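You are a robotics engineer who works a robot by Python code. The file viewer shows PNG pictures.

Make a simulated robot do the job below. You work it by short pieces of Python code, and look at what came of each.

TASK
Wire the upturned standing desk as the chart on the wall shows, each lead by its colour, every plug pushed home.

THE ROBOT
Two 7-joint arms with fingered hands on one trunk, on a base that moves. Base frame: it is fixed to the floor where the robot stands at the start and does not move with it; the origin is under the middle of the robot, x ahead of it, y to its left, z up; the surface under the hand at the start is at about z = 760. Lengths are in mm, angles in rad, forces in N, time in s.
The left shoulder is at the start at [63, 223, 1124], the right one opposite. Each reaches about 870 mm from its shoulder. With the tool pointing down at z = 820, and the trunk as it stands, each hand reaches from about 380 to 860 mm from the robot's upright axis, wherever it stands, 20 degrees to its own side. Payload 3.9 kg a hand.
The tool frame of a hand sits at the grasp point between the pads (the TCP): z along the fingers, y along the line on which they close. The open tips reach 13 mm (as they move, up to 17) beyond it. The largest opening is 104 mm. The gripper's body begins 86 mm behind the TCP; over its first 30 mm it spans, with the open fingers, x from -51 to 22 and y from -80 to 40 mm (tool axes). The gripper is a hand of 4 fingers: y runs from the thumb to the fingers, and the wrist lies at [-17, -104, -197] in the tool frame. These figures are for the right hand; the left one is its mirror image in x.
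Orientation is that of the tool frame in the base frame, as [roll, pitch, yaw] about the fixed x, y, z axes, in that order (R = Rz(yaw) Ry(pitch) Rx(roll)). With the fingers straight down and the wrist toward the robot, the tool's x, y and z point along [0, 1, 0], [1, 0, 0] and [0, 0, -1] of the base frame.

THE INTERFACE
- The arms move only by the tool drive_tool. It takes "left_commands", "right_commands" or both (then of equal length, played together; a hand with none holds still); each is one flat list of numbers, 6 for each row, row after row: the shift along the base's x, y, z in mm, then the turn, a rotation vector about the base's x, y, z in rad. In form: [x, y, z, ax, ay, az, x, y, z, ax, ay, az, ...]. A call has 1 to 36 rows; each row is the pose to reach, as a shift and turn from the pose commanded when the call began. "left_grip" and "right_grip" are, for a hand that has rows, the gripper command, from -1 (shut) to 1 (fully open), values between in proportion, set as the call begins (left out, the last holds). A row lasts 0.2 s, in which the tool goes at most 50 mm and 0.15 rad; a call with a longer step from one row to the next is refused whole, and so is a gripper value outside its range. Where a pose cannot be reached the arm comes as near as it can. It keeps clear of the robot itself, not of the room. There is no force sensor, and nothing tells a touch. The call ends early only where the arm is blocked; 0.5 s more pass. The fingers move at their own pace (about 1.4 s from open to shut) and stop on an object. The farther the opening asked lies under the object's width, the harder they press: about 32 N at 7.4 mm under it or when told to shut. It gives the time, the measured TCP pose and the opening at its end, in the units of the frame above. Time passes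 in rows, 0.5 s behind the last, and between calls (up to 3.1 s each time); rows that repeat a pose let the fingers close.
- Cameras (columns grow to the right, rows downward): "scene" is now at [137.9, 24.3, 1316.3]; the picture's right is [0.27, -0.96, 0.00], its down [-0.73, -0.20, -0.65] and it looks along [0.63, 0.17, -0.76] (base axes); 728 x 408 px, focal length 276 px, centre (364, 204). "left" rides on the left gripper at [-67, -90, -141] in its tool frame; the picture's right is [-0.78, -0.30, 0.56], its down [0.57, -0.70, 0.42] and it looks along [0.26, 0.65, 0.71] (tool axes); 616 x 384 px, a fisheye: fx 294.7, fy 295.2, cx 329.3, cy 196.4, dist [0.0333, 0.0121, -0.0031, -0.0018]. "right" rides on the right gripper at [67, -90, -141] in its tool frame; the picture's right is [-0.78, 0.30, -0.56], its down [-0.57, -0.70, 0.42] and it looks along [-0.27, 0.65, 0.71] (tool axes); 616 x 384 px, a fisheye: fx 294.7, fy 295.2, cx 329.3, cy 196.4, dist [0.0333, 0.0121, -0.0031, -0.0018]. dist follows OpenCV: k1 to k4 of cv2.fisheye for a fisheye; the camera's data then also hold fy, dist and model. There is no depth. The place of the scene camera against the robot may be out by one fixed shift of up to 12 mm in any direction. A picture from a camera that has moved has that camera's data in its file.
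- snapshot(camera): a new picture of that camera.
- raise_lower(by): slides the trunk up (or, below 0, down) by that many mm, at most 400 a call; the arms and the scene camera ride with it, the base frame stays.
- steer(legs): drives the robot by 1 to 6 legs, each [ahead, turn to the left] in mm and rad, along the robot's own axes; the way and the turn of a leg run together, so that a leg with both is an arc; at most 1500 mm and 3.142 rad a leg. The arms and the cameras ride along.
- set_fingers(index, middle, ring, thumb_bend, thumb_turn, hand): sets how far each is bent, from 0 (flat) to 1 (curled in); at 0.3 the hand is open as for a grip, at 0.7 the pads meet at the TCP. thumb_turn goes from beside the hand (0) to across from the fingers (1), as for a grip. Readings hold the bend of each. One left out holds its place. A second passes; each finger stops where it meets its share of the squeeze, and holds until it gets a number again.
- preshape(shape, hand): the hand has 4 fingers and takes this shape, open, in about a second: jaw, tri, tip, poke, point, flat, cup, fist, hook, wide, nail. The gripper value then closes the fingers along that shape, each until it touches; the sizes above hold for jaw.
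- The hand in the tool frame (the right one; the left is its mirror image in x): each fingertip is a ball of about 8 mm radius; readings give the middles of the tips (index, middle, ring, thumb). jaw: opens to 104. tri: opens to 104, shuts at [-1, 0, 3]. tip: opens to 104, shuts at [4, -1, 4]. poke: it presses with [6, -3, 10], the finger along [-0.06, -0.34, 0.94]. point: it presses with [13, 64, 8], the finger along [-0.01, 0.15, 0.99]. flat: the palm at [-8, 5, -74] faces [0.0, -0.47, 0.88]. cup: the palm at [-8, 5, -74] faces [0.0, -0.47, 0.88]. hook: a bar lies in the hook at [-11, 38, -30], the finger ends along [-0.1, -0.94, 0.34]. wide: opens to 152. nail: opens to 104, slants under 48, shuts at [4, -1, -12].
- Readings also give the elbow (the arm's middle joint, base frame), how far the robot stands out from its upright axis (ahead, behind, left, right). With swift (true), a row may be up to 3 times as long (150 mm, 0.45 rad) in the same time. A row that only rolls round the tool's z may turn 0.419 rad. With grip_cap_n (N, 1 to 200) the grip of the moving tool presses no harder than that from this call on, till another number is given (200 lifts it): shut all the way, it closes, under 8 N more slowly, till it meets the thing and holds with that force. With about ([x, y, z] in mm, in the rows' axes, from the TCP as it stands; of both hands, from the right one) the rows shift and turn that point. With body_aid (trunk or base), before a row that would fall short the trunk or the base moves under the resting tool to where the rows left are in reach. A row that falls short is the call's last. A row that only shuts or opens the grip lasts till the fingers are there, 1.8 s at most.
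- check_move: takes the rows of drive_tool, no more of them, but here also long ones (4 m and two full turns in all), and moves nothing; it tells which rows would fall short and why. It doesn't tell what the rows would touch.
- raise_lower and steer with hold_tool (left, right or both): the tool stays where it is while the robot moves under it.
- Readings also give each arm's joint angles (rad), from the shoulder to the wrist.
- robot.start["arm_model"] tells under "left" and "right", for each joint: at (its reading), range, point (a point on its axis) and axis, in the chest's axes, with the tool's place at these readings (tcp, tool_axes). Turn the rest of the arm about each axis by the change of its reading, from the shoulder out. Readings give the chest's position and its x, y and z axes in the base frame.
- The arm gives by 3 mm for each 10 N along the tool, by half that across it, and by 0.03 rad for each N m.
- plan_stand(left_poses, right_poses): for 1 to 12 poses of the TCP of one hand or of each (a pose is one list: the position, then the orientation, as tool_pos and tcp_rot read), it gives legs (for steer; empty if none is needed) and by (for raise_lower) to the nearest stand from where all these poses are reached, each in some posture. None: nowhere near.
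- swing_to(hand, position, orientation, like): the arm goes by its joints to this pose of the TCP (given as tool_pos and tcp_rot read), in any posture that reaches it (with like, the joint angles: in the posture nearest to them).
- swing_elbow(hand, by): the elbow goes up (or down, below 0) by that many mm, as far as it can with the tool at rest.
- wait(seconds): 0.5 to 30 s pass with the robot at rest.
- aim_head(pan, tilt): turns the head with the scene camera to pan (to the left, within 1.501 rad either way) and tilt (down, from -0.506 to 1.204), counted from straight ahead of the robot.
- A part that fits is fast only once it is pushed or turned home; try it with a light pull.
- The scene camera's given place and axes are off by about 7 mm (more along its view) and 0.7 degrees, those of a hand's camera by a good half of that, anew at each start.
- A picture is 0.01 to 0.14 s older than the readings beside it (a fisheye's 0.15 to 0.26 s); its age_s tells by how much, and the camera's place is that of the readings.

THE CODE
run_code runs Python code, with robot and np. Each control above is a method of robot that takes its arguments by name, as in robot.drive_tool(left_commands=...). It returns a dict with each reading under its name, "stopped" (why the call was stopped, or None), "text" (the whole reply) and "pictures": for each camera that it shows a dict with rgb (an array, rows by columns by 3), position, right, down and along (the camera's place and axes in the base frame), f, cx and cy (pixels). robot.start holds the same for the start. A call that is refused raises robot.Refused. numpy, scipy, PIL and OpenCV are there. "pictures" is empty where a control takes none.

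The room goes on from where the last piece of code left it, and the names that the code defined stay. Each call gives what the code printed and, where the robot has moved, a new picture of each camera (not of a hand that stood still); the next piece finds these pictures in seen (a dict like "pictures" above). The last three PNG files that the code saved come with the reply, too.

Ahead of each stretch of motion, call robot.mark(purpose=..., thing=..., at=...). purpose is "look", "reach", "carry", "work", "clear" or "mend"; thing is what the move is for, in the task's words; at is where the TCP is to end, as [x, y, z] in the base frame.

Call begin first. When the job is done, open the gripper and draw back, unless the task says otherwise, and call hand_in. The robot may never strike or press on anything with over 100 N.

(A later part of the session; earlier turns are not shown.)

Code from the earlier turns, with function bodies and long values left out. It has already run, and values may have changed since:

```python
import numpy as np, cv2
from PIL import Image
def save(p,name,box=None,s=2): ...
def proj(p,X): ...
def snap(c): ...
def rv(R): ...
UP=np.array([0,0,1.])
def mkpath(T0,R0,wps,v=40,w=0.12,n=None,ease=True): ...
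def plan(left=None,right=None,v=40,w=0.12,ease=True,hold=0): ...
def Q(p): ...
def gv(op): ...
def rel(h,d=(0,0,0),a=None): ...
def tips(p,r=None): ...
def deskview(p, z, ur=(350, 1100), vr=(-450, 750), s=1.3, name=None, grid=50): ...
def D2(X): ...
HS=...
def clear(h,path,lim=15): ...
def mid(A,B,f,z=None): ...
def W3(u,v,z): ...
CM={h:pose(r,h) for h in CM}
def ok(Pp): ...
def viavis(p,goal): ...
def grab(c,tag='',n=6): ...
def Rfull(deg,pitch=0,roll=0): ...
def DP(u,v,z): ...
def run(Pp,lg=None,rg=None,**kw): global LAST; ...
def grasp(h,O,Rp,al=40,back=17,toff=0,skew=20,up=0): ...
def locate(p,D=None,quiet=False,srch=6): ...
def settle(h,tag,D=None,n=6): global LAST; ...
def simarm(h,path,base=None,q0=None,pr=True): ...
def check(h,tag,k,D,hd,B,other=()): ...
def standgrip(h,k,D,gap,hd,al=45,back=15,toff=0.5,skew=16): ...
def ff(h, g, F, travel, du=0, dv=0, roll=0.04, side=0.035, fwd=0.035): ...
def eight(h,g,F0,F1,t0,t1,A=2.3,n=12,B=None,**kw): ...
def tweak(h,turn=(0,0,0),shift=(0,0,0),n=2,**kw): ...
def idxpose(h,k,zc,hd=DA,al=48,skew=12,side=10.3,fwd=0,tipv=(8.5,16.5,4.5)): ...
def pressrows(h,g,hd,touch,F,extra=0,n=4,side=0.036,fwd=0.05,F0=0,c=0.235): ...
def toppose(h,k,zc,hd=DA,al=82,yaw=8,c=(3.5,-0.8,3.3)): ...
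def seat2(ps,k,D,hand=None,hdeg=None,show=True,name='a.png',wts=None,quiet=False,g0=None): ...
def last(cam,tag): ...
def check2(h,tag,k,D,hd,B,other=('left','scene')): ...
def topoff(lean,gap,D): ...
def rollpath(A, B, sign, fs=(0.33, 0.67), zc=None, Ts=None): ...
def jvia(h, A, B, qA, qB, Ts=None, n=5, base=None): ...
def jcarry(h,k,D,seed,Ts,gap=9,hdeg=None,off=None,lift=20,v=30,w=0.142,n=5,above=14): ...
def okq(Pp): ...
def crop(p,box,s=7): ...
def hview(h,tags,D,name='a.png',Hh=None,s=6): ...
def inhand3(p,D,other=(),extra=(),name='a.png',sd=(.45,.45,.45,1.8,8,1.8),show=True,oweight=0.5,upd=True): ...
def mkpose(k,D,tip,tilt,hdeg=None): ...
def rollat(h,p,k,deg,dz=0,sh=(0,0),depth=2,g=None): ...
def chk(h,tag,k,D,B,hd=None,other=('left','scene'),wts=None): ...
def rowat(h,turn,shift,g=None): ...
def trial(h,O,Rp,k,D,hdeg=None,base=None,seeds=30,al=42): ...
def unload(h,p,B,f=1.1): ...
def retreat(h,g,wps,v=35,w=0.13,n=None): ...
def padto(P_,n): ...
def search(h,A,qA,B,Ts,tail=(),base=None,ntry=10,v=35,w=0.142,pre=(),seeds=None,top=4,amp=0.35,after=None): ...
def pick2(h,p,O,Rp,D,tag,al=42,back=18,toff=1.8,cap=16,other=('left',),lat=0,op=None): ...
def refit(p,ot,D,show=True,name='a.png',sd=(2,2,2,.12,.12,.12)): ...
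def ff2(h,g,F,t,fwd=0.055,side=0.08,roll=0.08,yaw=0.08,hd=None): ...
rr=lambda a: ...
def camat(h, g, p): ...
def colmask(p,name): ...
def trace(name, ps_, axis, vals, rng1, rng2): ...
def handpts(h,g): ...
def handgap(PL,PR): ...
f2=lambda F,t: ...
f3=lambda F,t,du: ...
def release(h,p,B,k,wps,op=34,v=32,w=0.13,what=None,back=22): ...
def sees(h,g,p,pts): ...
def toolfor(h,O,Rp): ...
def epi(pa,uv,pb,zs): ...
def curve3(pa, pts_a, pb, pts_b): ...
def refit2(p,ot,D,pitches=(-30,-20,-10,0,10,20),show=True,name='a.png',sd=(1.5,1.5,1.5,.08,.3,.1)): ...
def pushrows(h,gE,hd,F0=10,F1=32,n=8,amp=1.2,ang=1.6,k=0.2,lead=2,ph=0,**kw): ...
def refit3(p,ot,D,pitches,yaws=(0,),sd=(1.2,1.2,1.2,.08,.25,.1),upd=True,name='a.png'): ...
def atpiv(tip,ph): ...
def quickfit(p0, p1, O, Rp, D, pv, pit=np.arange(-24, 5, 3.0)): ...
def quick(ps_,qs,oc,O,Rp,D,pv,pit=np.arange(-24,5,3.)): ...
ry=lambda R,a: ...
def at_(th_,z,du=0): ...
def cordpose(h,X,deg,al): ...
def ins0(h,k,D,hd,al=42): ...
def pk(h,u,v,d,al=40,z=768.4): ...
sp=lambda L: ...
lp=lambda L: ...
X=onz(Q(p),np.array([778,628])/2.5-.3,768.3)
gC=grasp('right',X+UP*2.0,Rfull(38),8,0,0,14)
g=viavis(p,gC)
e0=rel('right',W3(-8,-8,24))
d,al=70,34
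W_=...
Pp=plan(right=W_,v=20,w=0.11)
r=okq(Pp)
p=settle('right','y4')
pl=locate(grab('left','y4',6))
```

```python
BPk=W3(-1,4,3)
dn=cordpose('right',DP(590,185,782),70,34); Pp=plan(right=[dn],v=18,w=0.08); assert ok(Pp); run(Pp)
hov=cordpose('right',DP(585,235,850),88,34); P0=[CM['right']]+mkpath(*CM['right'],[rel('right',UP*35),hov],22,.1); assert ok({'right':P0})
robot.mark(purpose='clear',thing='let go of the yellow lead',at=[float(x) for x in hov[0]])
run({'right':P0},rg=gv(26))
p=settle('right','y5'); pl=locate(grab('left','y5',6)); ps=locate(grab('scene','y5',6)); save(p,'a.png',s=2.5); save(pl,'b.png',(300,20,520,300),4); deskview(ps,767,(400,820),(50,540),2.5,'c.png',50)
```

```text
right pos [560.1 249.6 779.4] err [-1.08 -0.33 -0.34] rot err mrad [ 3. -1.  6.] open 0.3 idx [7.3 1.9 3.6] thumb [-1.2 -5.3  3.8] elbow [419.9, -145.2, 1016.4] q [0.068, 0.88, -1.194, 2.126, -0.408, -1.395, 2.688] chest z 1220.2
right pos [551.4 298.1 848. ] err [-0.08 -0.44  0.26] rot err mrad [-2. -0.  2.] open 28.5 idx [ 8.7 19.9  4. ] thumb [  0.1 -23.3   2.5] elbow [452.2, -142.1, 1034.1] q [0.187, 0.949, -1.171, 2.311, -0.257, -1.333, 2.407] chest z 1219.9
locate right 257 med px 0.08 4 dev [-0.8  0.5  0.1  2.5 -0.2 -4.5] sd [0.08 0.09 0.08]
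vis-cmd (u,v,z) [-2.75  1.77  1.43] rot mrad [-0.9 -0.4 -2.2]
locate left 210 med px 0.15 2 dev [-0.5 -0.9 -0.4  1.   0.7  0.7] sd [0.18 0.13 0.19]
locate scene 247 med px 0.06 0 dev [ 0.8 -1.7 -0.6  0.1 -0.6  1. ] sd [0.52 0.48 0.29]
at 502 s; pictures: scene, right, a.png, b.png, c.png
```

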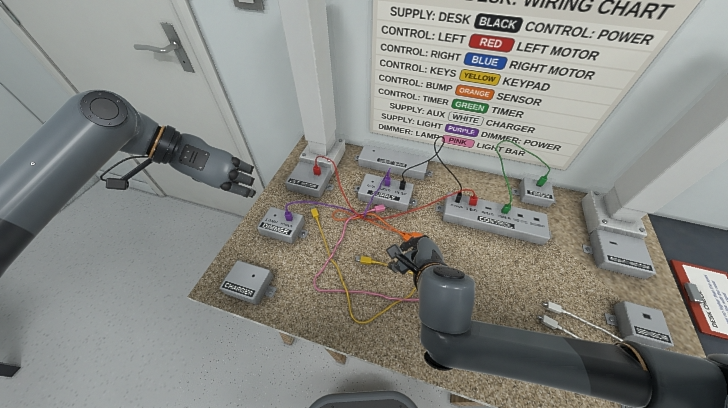

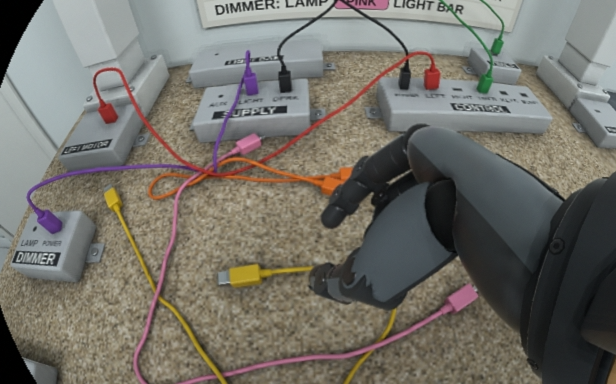

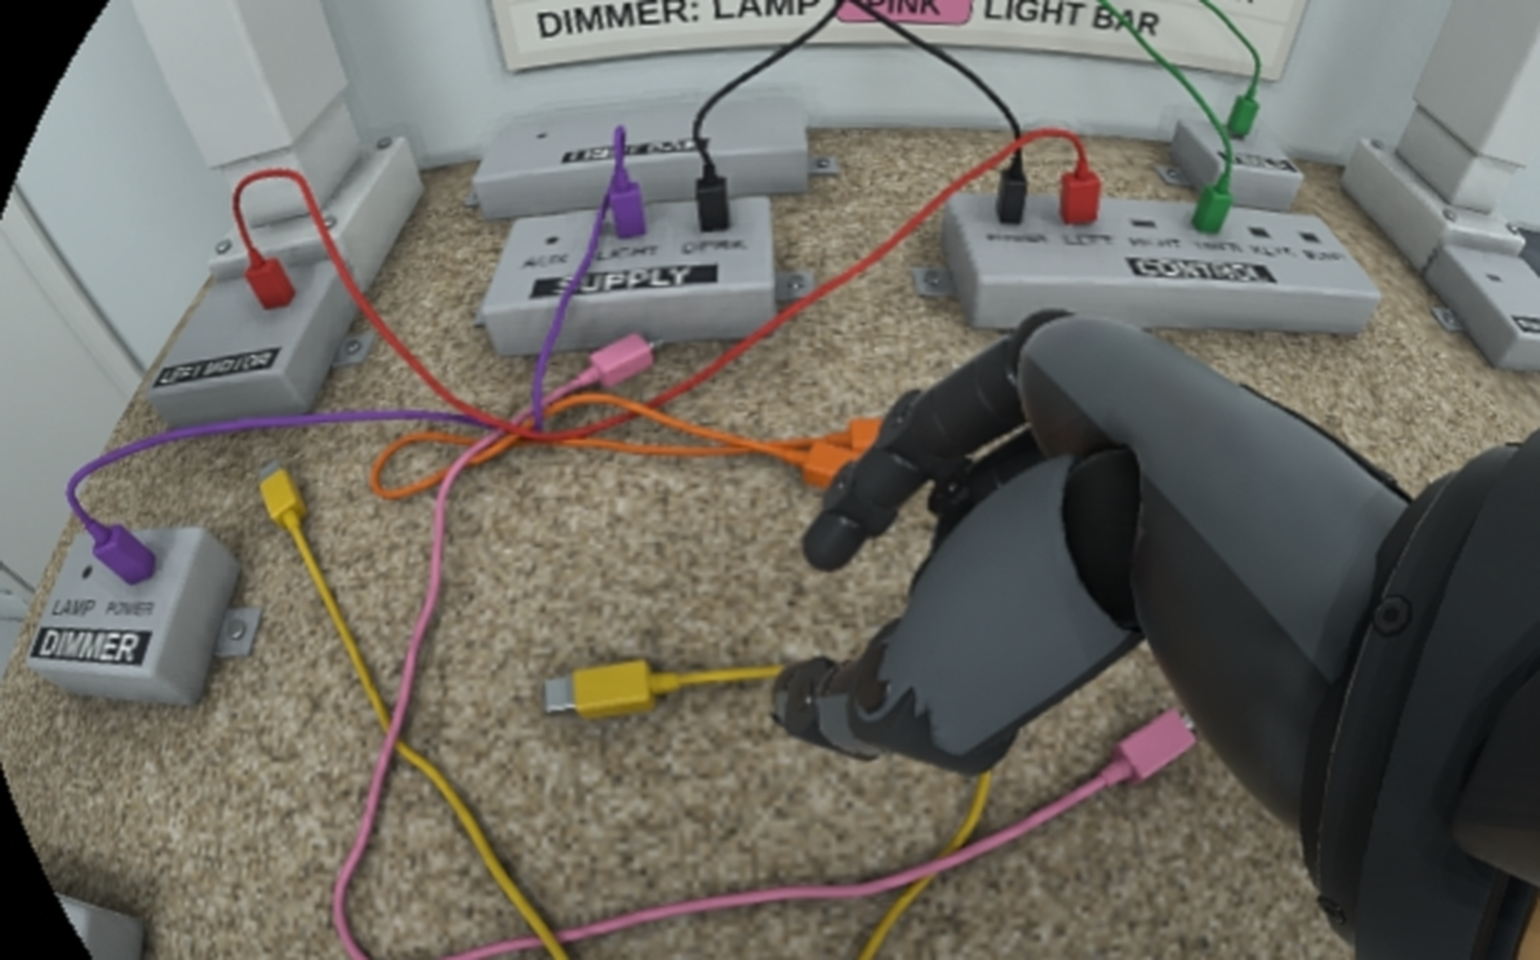

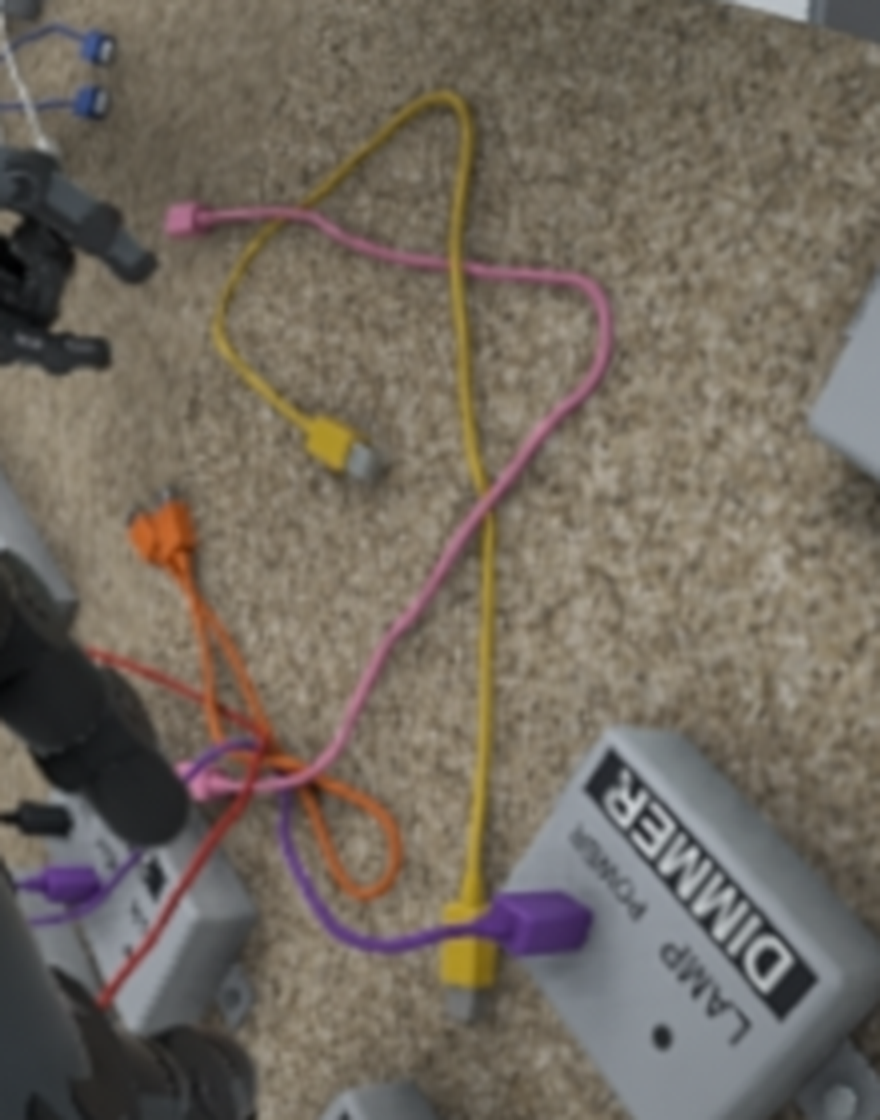

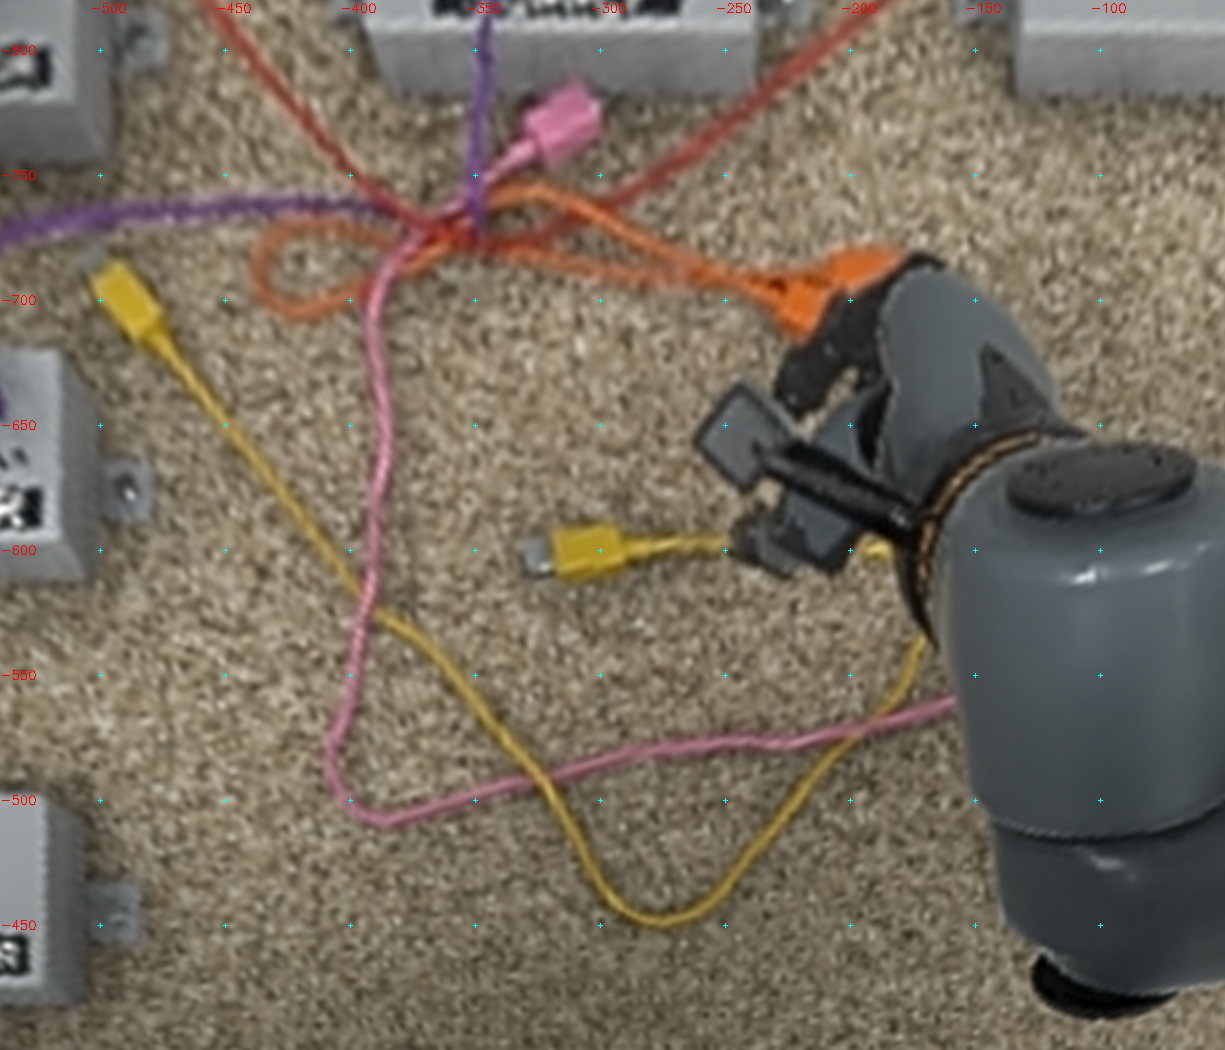

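```python
lp=lambda L:[np.array(x)/4+[300,20]-.4 for x in L]
y3=last('right','y3')
print('pink'); c=curve3(p,np.array([(570,388),(530,412),(500,432),(475,450),(455,470),(443,495),(439,530),(438,570)])/2.5-.3,pl,lp([(215,783),(260,786),(295,783),(320,770),(337,748),(355,712),(385,655),(420,605)]))
print('orange'); c=curve3(p,np.array([(510,440),(480,458),(450,474),(420,488)])/2.5-.3,pl,lp([(270,760),(300,765),(330,785),(370,803),(395,835)]))
print('red'); c=curve3(p,np.array([(400,352),(440,392),(480,417),(520,432),(560,436),(600,428)])/2.5-.3,pl,lp([(150,945),(200,870),(235,815),(258,775),(265,745),(255,725),(210,700)]))
print('purple'); c=curve3(p,np.array([(100,465),(200,430),(300,418),(400,414),(470,420)])/2.5-.3,pl,lp([(470,930),(420,945),(370,948),(320,915),(288,850),(287,800)]))
print('purple up'); c=curve3(p,np.array([(540,420),(540,380),(552,335),(575,280)])/2.5-.3,pl,lp([(255,745),(230,745),(200,765),(165,810),(125,865)]))
```

```text
pink
[227.7 154.9] [749.6 338.  770.8] t 0.4 0.0
[211.7 164.5] [735.4 355.8 771.3] t 1.0 0.0
[199.7 172.5] [723.5 368.6 772.2] t 1.7 0.1
[189.7 179.7] [712.5 378.6 773.3] t 2.3 0.0
[181.7 187.7] [701.  385.9 773.9] t 3.1 0.1
[176.9 197.7] [687.4 388.6 774.1] t 4.0 0.1
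[175.3 211.7] [669.8 387.  772.8] t 5.1 0.4
[174.9 227.7] [651.  384.4 770.3] t 5.8 0.2
orange
[203.7 175.7] [717.1 361.9 773.1] t 0.3 0.0
[191.7 182.9] [709.4 376.1 771.2] t 1.2 0.0
[179.7 189.3] [705.5 392.9 765.9] t 2.3 0.0
[167.7 194.9] [698.9 407.5 765.3] t 2.9 0.0
red
[159.7 140.5] [731.4 402.6 820.9] t 1.3 0.0
[175.7 156.5] [721.1 386.3 803.9] t 2.2 0.1
[191.7 166.5] [717.8 371.3 789.3] t 3.0 0.1
[207.7 172.5] [716.9 355.3 778.2] t 3.8 0.0
[223.7 174.1] [717.3 337.5 773. ] t 4.9 0.0
[239.7 170.9] [738.7 325.7 752.5] t 3.9 0.0
purple
[ 39.7 185.7] [655.9 518.3 851.1] t 1.7 0.0
[ 79.7 171.7] [682.7 483.  836.2] t 2.8 0.0
[119.7 166.9] [710.5 456.1 808.1] t 2.9 0.0
[159.7 165.3] [744.1 430.2 769.3] t 2.7 0.0
[187.7 167.7] [775.8 414.  726.5] t 2.1 0.0
purple up
[215.7 167.7] [721.5 345.8 780.1] t 0.3 0.0
[215.7 151.7] [732.5 343.5 794.4] t 1.8 0.0
[220.5 133.7] [756.2 340.6 799.5] t 2.7 0.2
[229.7 111.7] [793.1 334.6 802.4] t 3.7 0.0
at 502 s; pictures: none, as the robot has not moved
```

```python
gC=grasp('right',DP(679,388,772.8),Rfull(176),6,0,0,14); BPk=W3(-3.5,-0.7,1.3); gC_=(gC[0]-BPk,gC[1])
A=CM['right']; up=(gC_[0]+UP*16,gC_[1]); Pp=plan(right=[mid(A,gC_,.6,850),mid(A,gC_,.92,815),up],v=28,w=0.135); q=simarm('right',Pp['right']); clear('right',Pp['right']); print(handgap([CM['left']]*len(Pp['right']),Pp['right'])); assert ok(Pp)
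for k,(c,rad) in HS.items():
    X=D2(gC[0]+gC[1]@(np.array(c,float)*[-1,1,1])); dmin=min(np.linalg.norm(X-r) for r in np.array([(731,403,821),(721,386,804),(718,371,789),(750,425,855),(683,483,836),(700,455,815),(715,420,795)]))-rad
    if dmin<25: print(k,X.round(0),round(dmin))
robot.mark(purpose='reach',thing='pink lead, to draw its far plug from under the red lead',at=[float(x) for x in gC_[0]])
run(Pp,rg=gv(18))
p=settle('right','pk3'); print([D2(t) for t in tips(p)[::3]])
im=crop(p,(220,120,480,384),4).copy()
for X in [(701,385.9,773.9),(687.4,388.6,774.1),(669.8,387,772.8),(651,384.4,770.3)]:
    u=(proj(Q(p),DP(*X))+.5-[220,120])*4; cv2.circle(im,(int(u[0]),int(u[1])),3,(0,255,0),-1)
Image.fromarray(im).save('a.png')
```

```text
right fail [] margin 0.22 worst (149, 'fore', 'SUPPLY', 13) end q [ 1.16  0.68 -1.7   1.57  0.83 -0.42  0.84] elbow [ 590.   52. 1146.]
clear right []
185
palm2 [725. 383. 860.] 24
idxPIP [692. 423. 812.] 19
idxDIP [687. 415. 786.] 21
ringPIP [727. 390. 812.] 1
ringDIP [713. 365. 814.] 16
midPIP [708. 406. 807.] 9
right pos [631.  472.9 789.7] err [-0.68  0.68 -0.96] rot err mrad [-1.  0.  3.] open 19.6 idx [ 8.3 15.9  4. ] thumb [  0.6 -18.4   3.1] elbow [589.5, 54.1, 1150.2] q [1.18, 0.684, -1.717, 1.567, 0.836, -0.412, 0.85] chest z 1218.8
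locate right 79 med px 0.2 1 dev [ -2.4  -3.1   3.6   2.7   7.4 -12.3] sd [0.16 0.14 0.12]
locate right 79 med px 0.22 1 dev [-1.2 -2.1 -0.5 -1.1  1.3  1.4] sd [0.15 0.13 0.12]
vis-cmd (u,v,z) [-3.81 -0.69  0.82] rot mrad [-1.9  2.9  1.5]
[array([681.91, 405.16, 788.44]), array([674.23, 370.85, 788.46])]
at 506 s; pictures: scene, right, a.png
```

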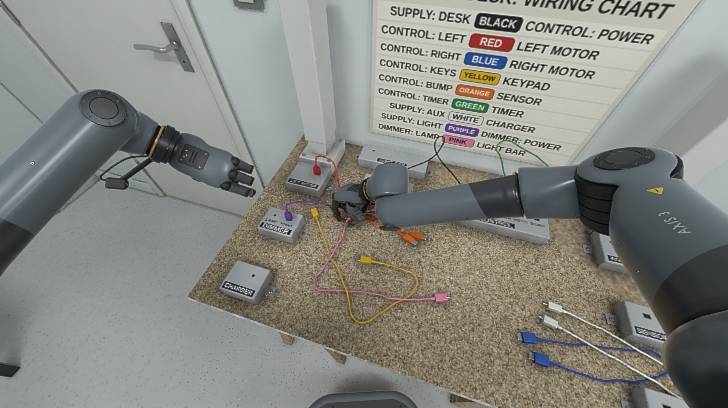

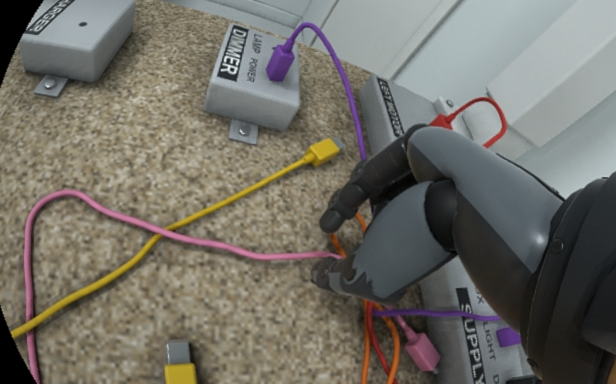

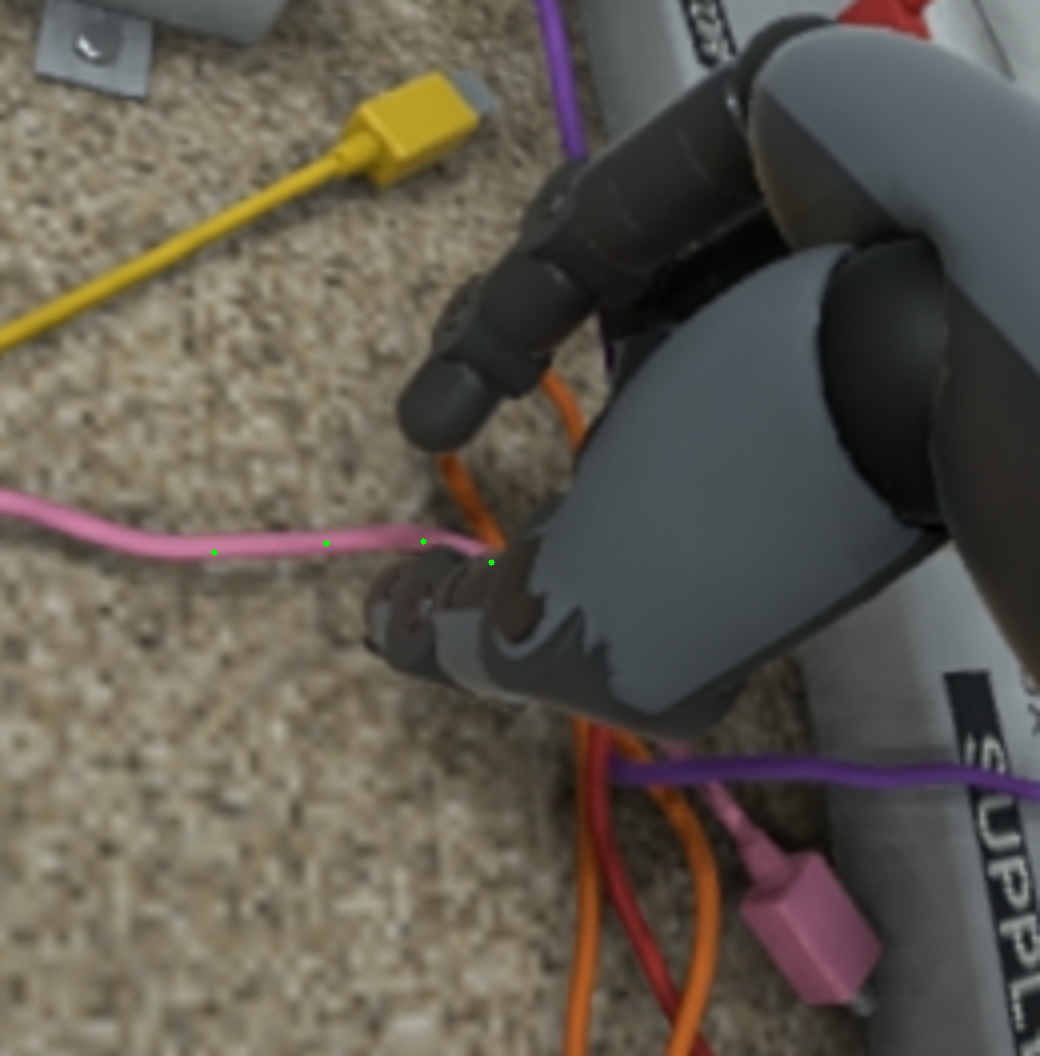

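```python
import inspect
s=snap('scene'); l=snap('left'); r_=snap('right')
from PIL import Image
Image.fromarray(np.array(s['rgb'])).resize((1456,816),Image.BICUBIC).save('s.png')
Image.fromarray(np.array(l['rgb'])).resize((1232,768),Image.BICUBIC).save('l.png')
Image.fromarray(np.array(r_['rgb'])).resize((1232,768),Image.BICUBIC).save('r.png')
```

```text
at 506 s; pictures: s.png, l.png, r.png
```

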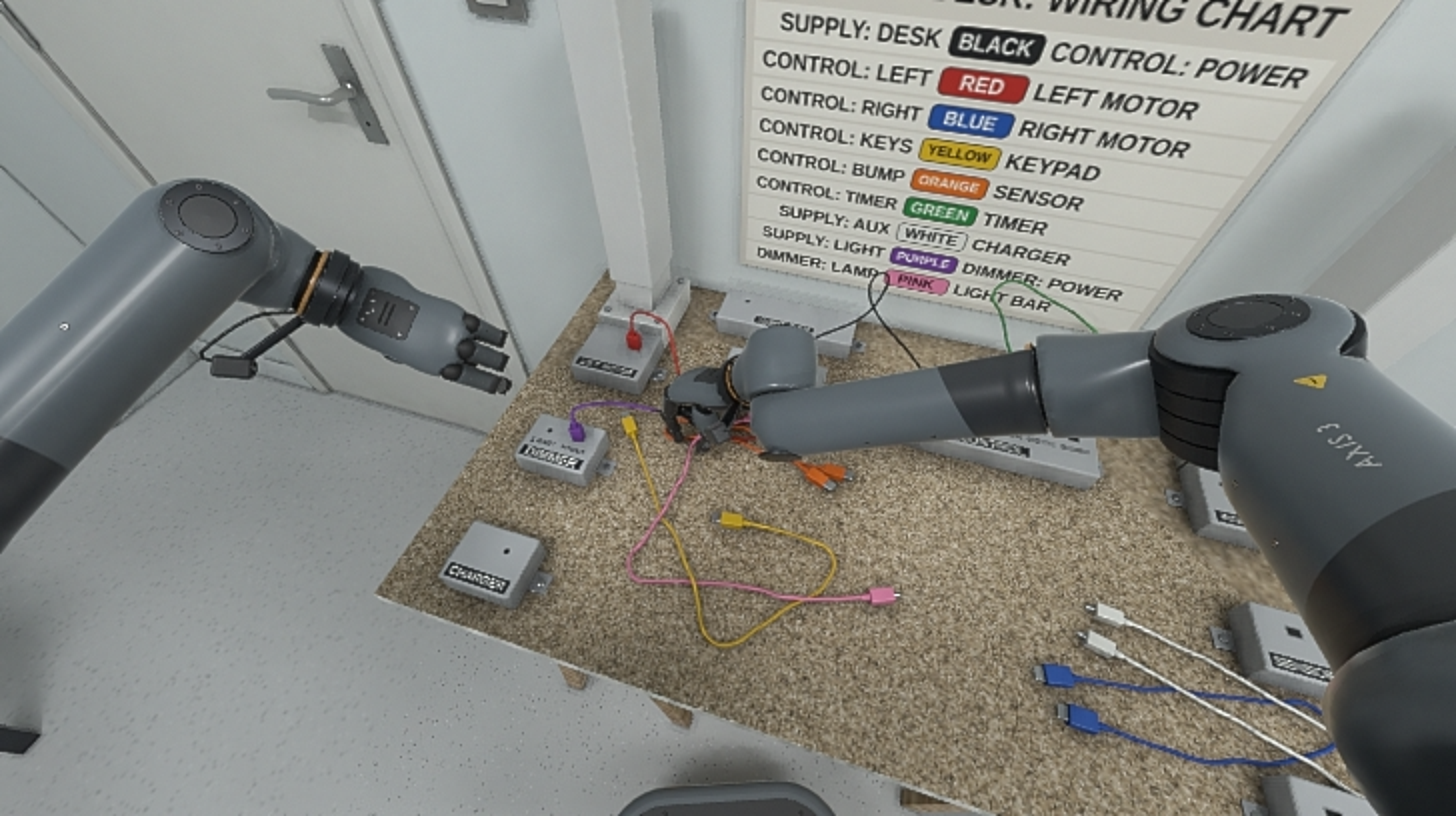

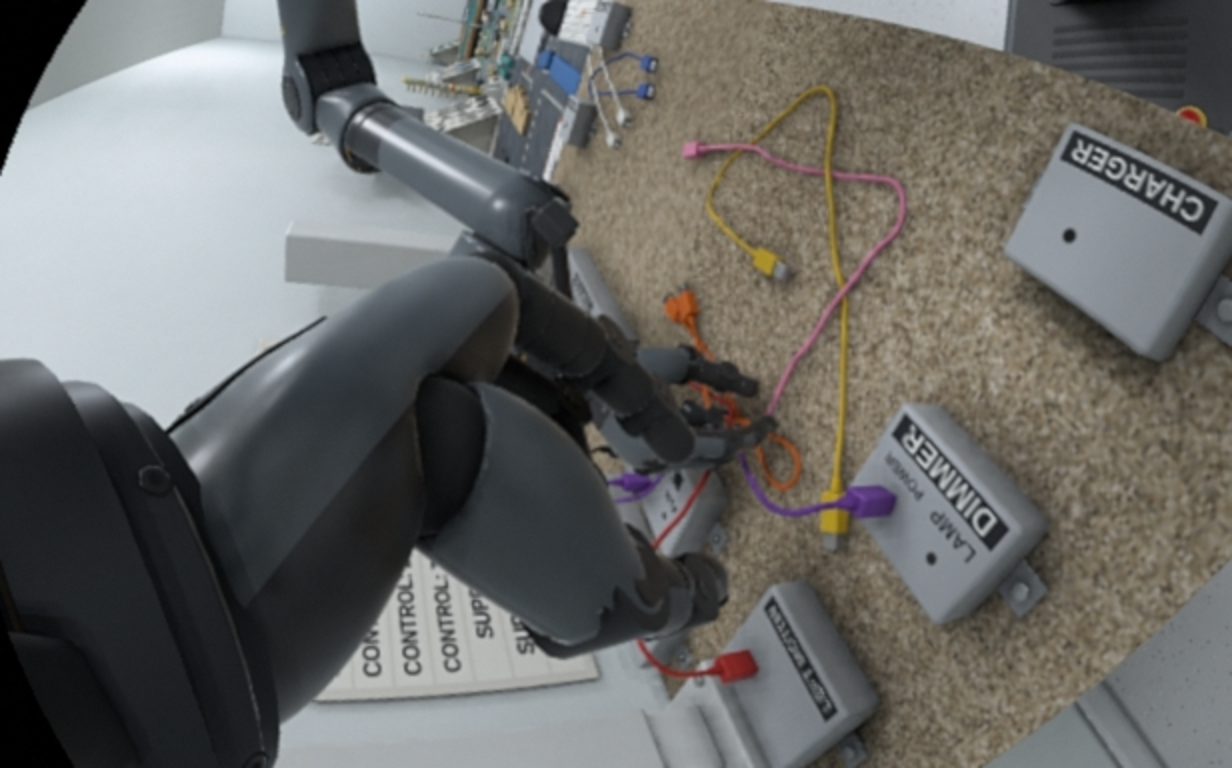

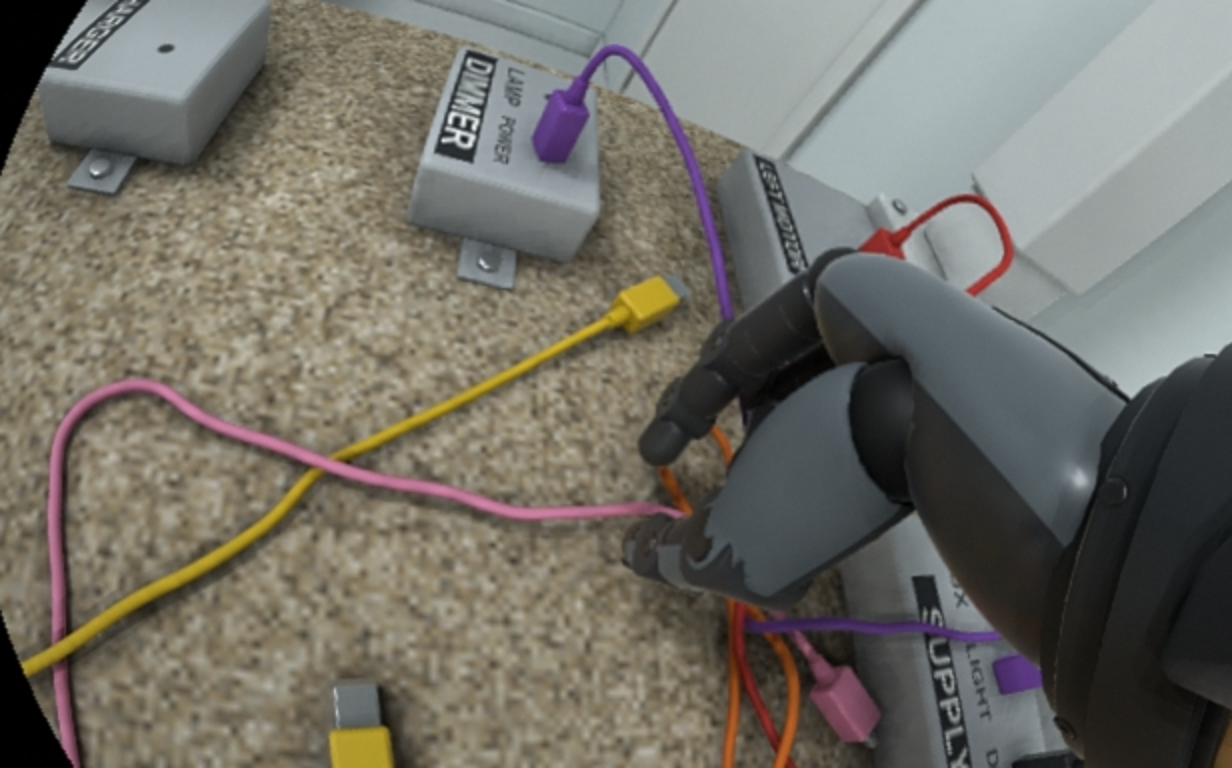

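```python
p=last('right','pk3'); g=viavis(p,gC)
print(D2(CM['right'][0]),D2(g[0]),D2(gC[0]), rv(g[1]@CM['right'][1].T))
robot.mark(purpose='reach',thing='pink lead',at=[float(x) for x in g[0]])
Pp=plan(right=[g],v=8,w=0.1,hold=1)
print(len(Pp['right']),ok(Pp))
r=run(Pp,rg=gv(14))
p=settle('right','pk4'); print([D2(t).round(1) for t in tips(p)])
save(p,'a.png',(280,120,480,380),4)
```

```text
[686.77 387.77 790.66] [687.08 387.76 775.14] [683.27 387.07 775.96] [ 0. -0. -0.]
5 True
right pos [632.3 472.4 774.9] err [ 0.31  0.15 -0.24] rot err mrad [-2.  4.  2.] open 12.8 idx [ 7.6 13.8  4.2] thumb [ -0.3 -16.    2.3] elbow [586.4, 55.9, 1136.7] q [1.148, 0.66, -1.714, 1.525, 0.813, -0.396, 0.848] chest z 1218.8
locate right 78 med px 0.23 0 dev [-0.9 -2.2 -0.1 -1.7  1.8  2.2] sd [0.14 0.12 0.11]
vis-cmd (u,v,z) [-4.61 -0.82  1.33] rot mrad [-3.7  5.4  2.3]
[array([681.1, 402.8, 773.1]), array([696.1, 378. , 821.9]), array([710.8, 365.8, 826.4]), array([675.6, 372.5, 774.1])]
at 507 s; pictures: scene, right, a.png
```

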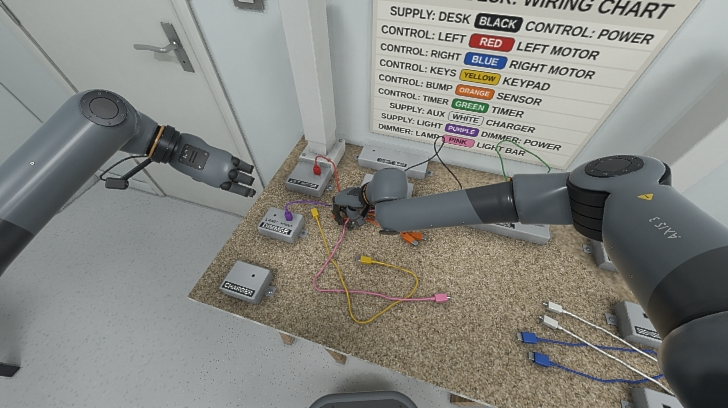

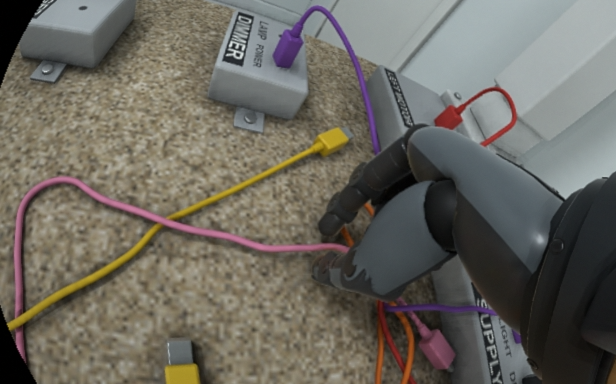

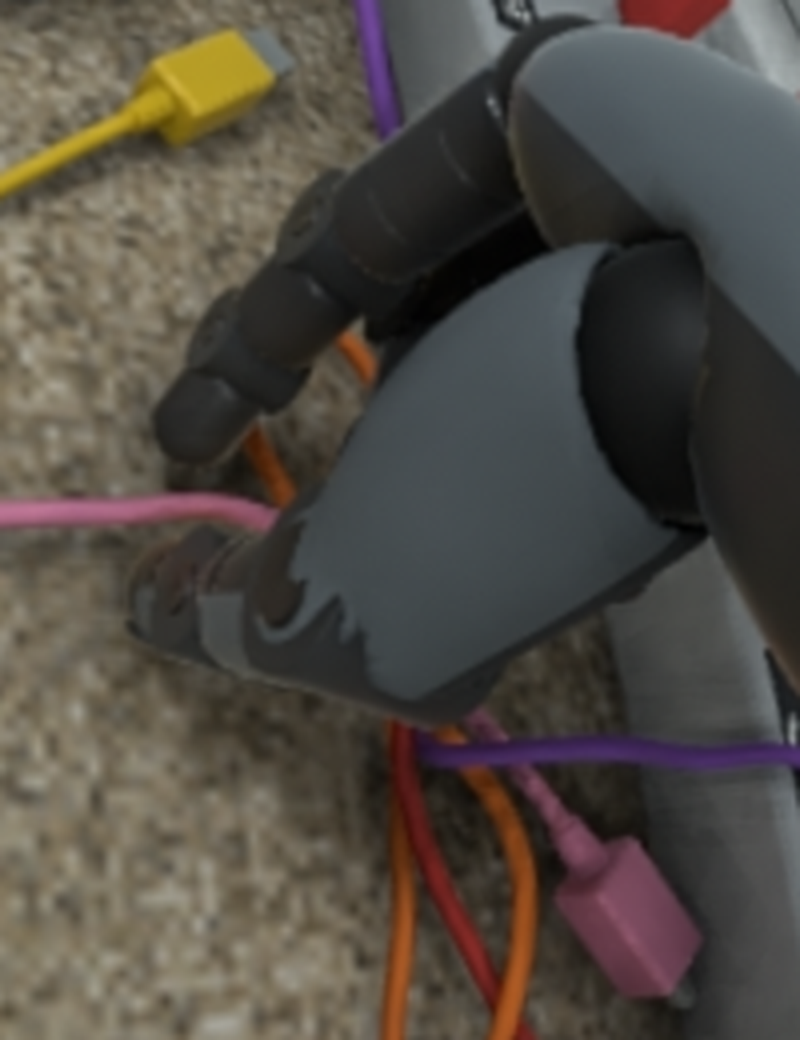

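```python
r=run({'right':[CM['right']]*2},rg=-1,grip_cap_n=9)
p=settle('right','pk5'); print([D2(t).round(1) for t in tips(p)])
save(p,'a.png',(280,160,440,330),5)
```

```text
right pos [632.3 472.5 775.1] err [ 0.31  0.25 -0.04] rot err mrad [-2.  4.  2.] open 0.2 idx [6.8 2.7 3.9] thumb [ 0.5 -8.   4.2] elbow [586.4, 55.9, 1136.7] q [1.148, 0.66, -1.714, 1.527, 0.813, -0.396, 0.848] chest z 1218.8
locate right 79 med px 0.24 0 dev [-0.4 -2.1 -0.2 -1.5  1.8  2.1] sd [0.14 0.11 0.11]
vis-cmd (u,v,z) [-4.   -0.7   1.55] rot mrad [-3.5  5.2  2.2]
[array([677.7, 392.6, 773.6]), array([696.8, 378.2, 823.3]), array([713. , 364.8, 829.7]), array([678.8, 380.3, 772.6])]
at 508 s; pictures: scene, right, a.png
```

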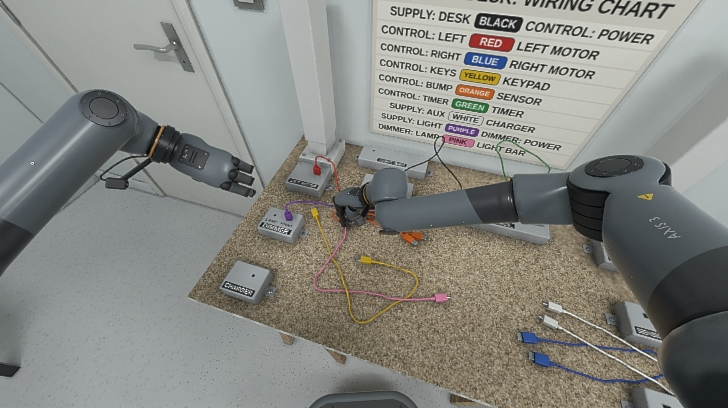

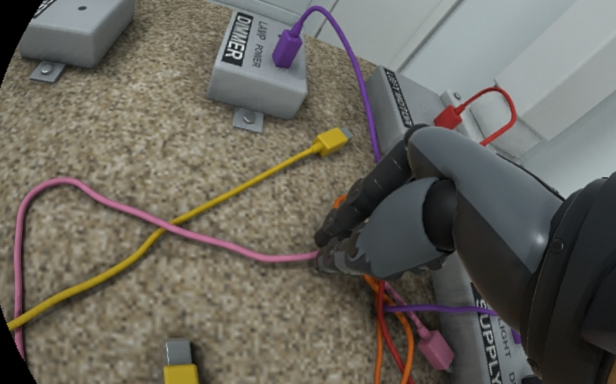

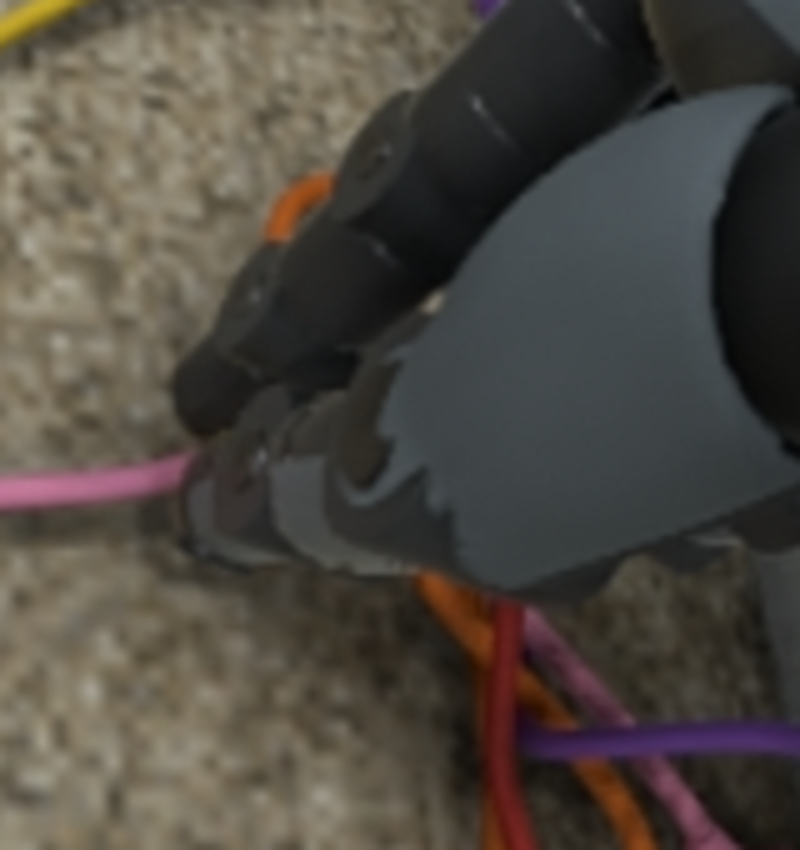

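```python
T0,R0=CM['right']; off=T0-DP(678.3,386.5,773)
def at(u,v,z,R=None): return DP(u,v,z)+off,(R0 if R is None else R)
robot.mark(purpose='work',thing='pink lead',at=[float(x) for x in at(635,424,790)[0]])
Pp=plan(right=[at(668,398,782),at(655,415,788),at(635,424,790)],v=14,hold=0)
print(len(Pp['right']),ok(Pp))
r=run(Pp)
p=grab('right','pk6'); l=grab('left','pk6')
save(p,'a.png',(200,100,520,384),3); save(l,'b.png',(280,60,520,330),4)
```

```text
6 True
right pos [583.5 504.2 792. ] err [-0.76  0.28 -0.14] rot err mrad [-4.  2.  2.] open 0.2 idx [ 5.6 -3.5  1.3] thumb [-2.2 -7.7  3.8] elbow [580.1, 72.6, 1125.3] q [1.122, 0.597, -1.649, 1.59, 0.7, -0.529, 0.955] chest z 1218.8
at 510 s; pictures: scene, right, a.png, b.png
```

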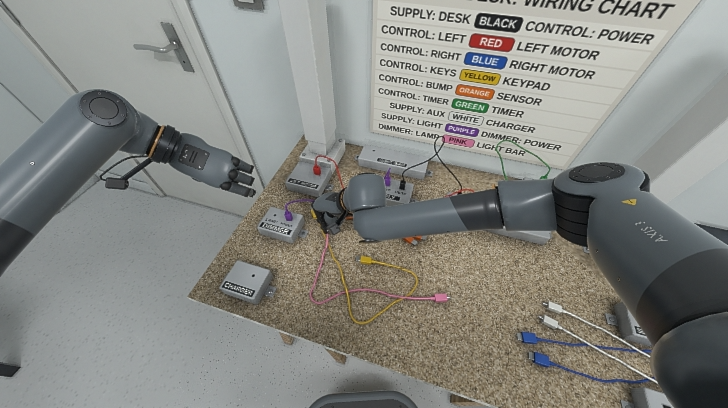

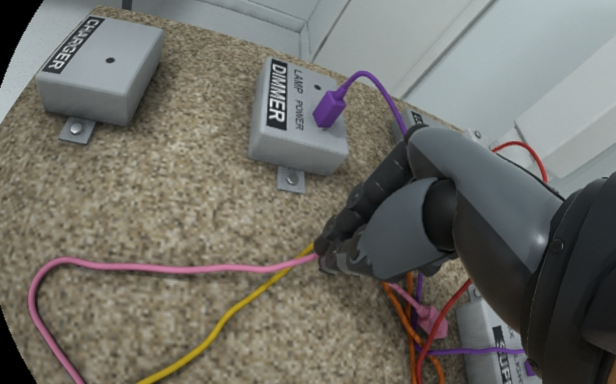

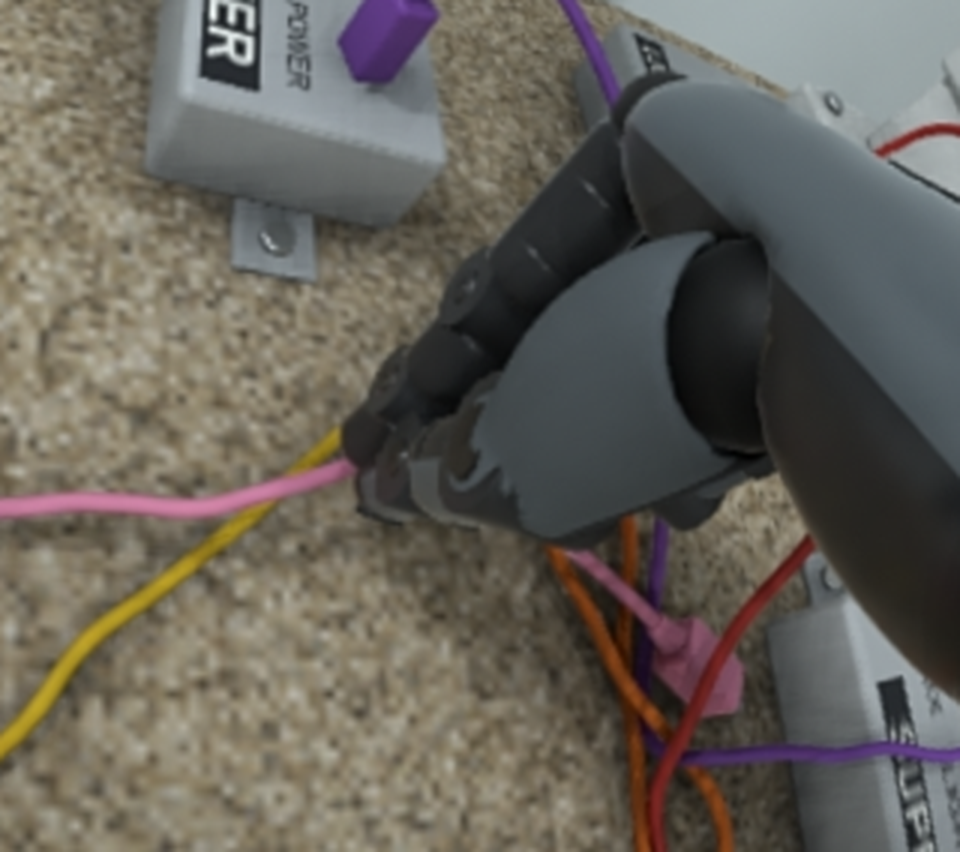

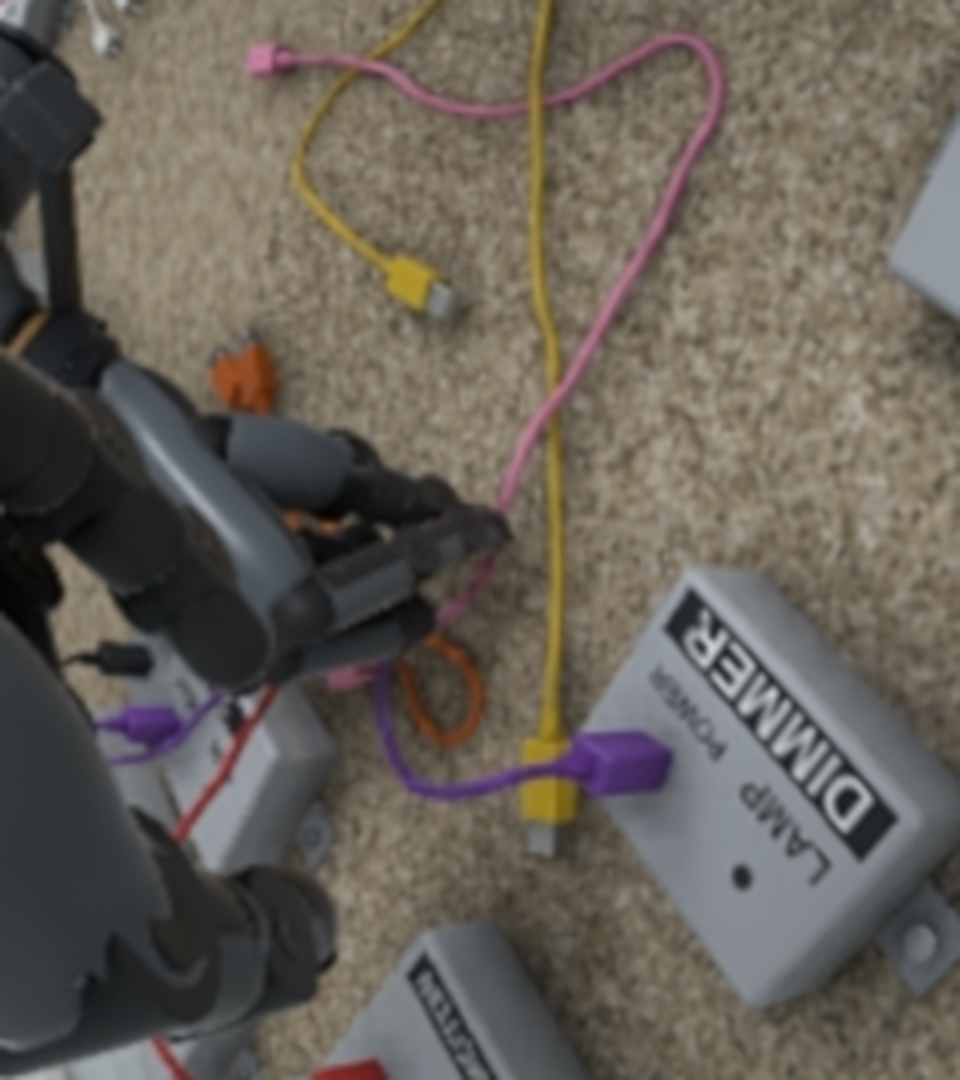

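```python
robot.mark(purpose='work',thing='pink lead',at=[float(x) for x in at(575,440,802)[0]])
Pp=plan(right=[at(610,432,797),at(575,440,802)],v=16,hold=0)
print(len(Pp['right']),ok(Pp))
r=run(Pp)
p=grab('right','pk7'); l=grab('left','pk7')
save(p,'a.png',(200,100,520,384),3); save(l,'b.png',(280,30,520,330),4)
```

```text
6 True
right pos [523.4 513.3 805.2] err [0.69 1.17 1.06] rot err mrad [-3.  2.  2.] open 0.2 idx [ 5.6 -3.5  1.3] thumb [-2.2 -7.7  3.8] elbow [577.3, 74.2, 1112.5] q [1.079, 0.565, -1.62, 1.714, 0.55, -0.67, 1.089] chest z 1219.1
at 512 s; pictures: scene, right, a.png, b.png
```

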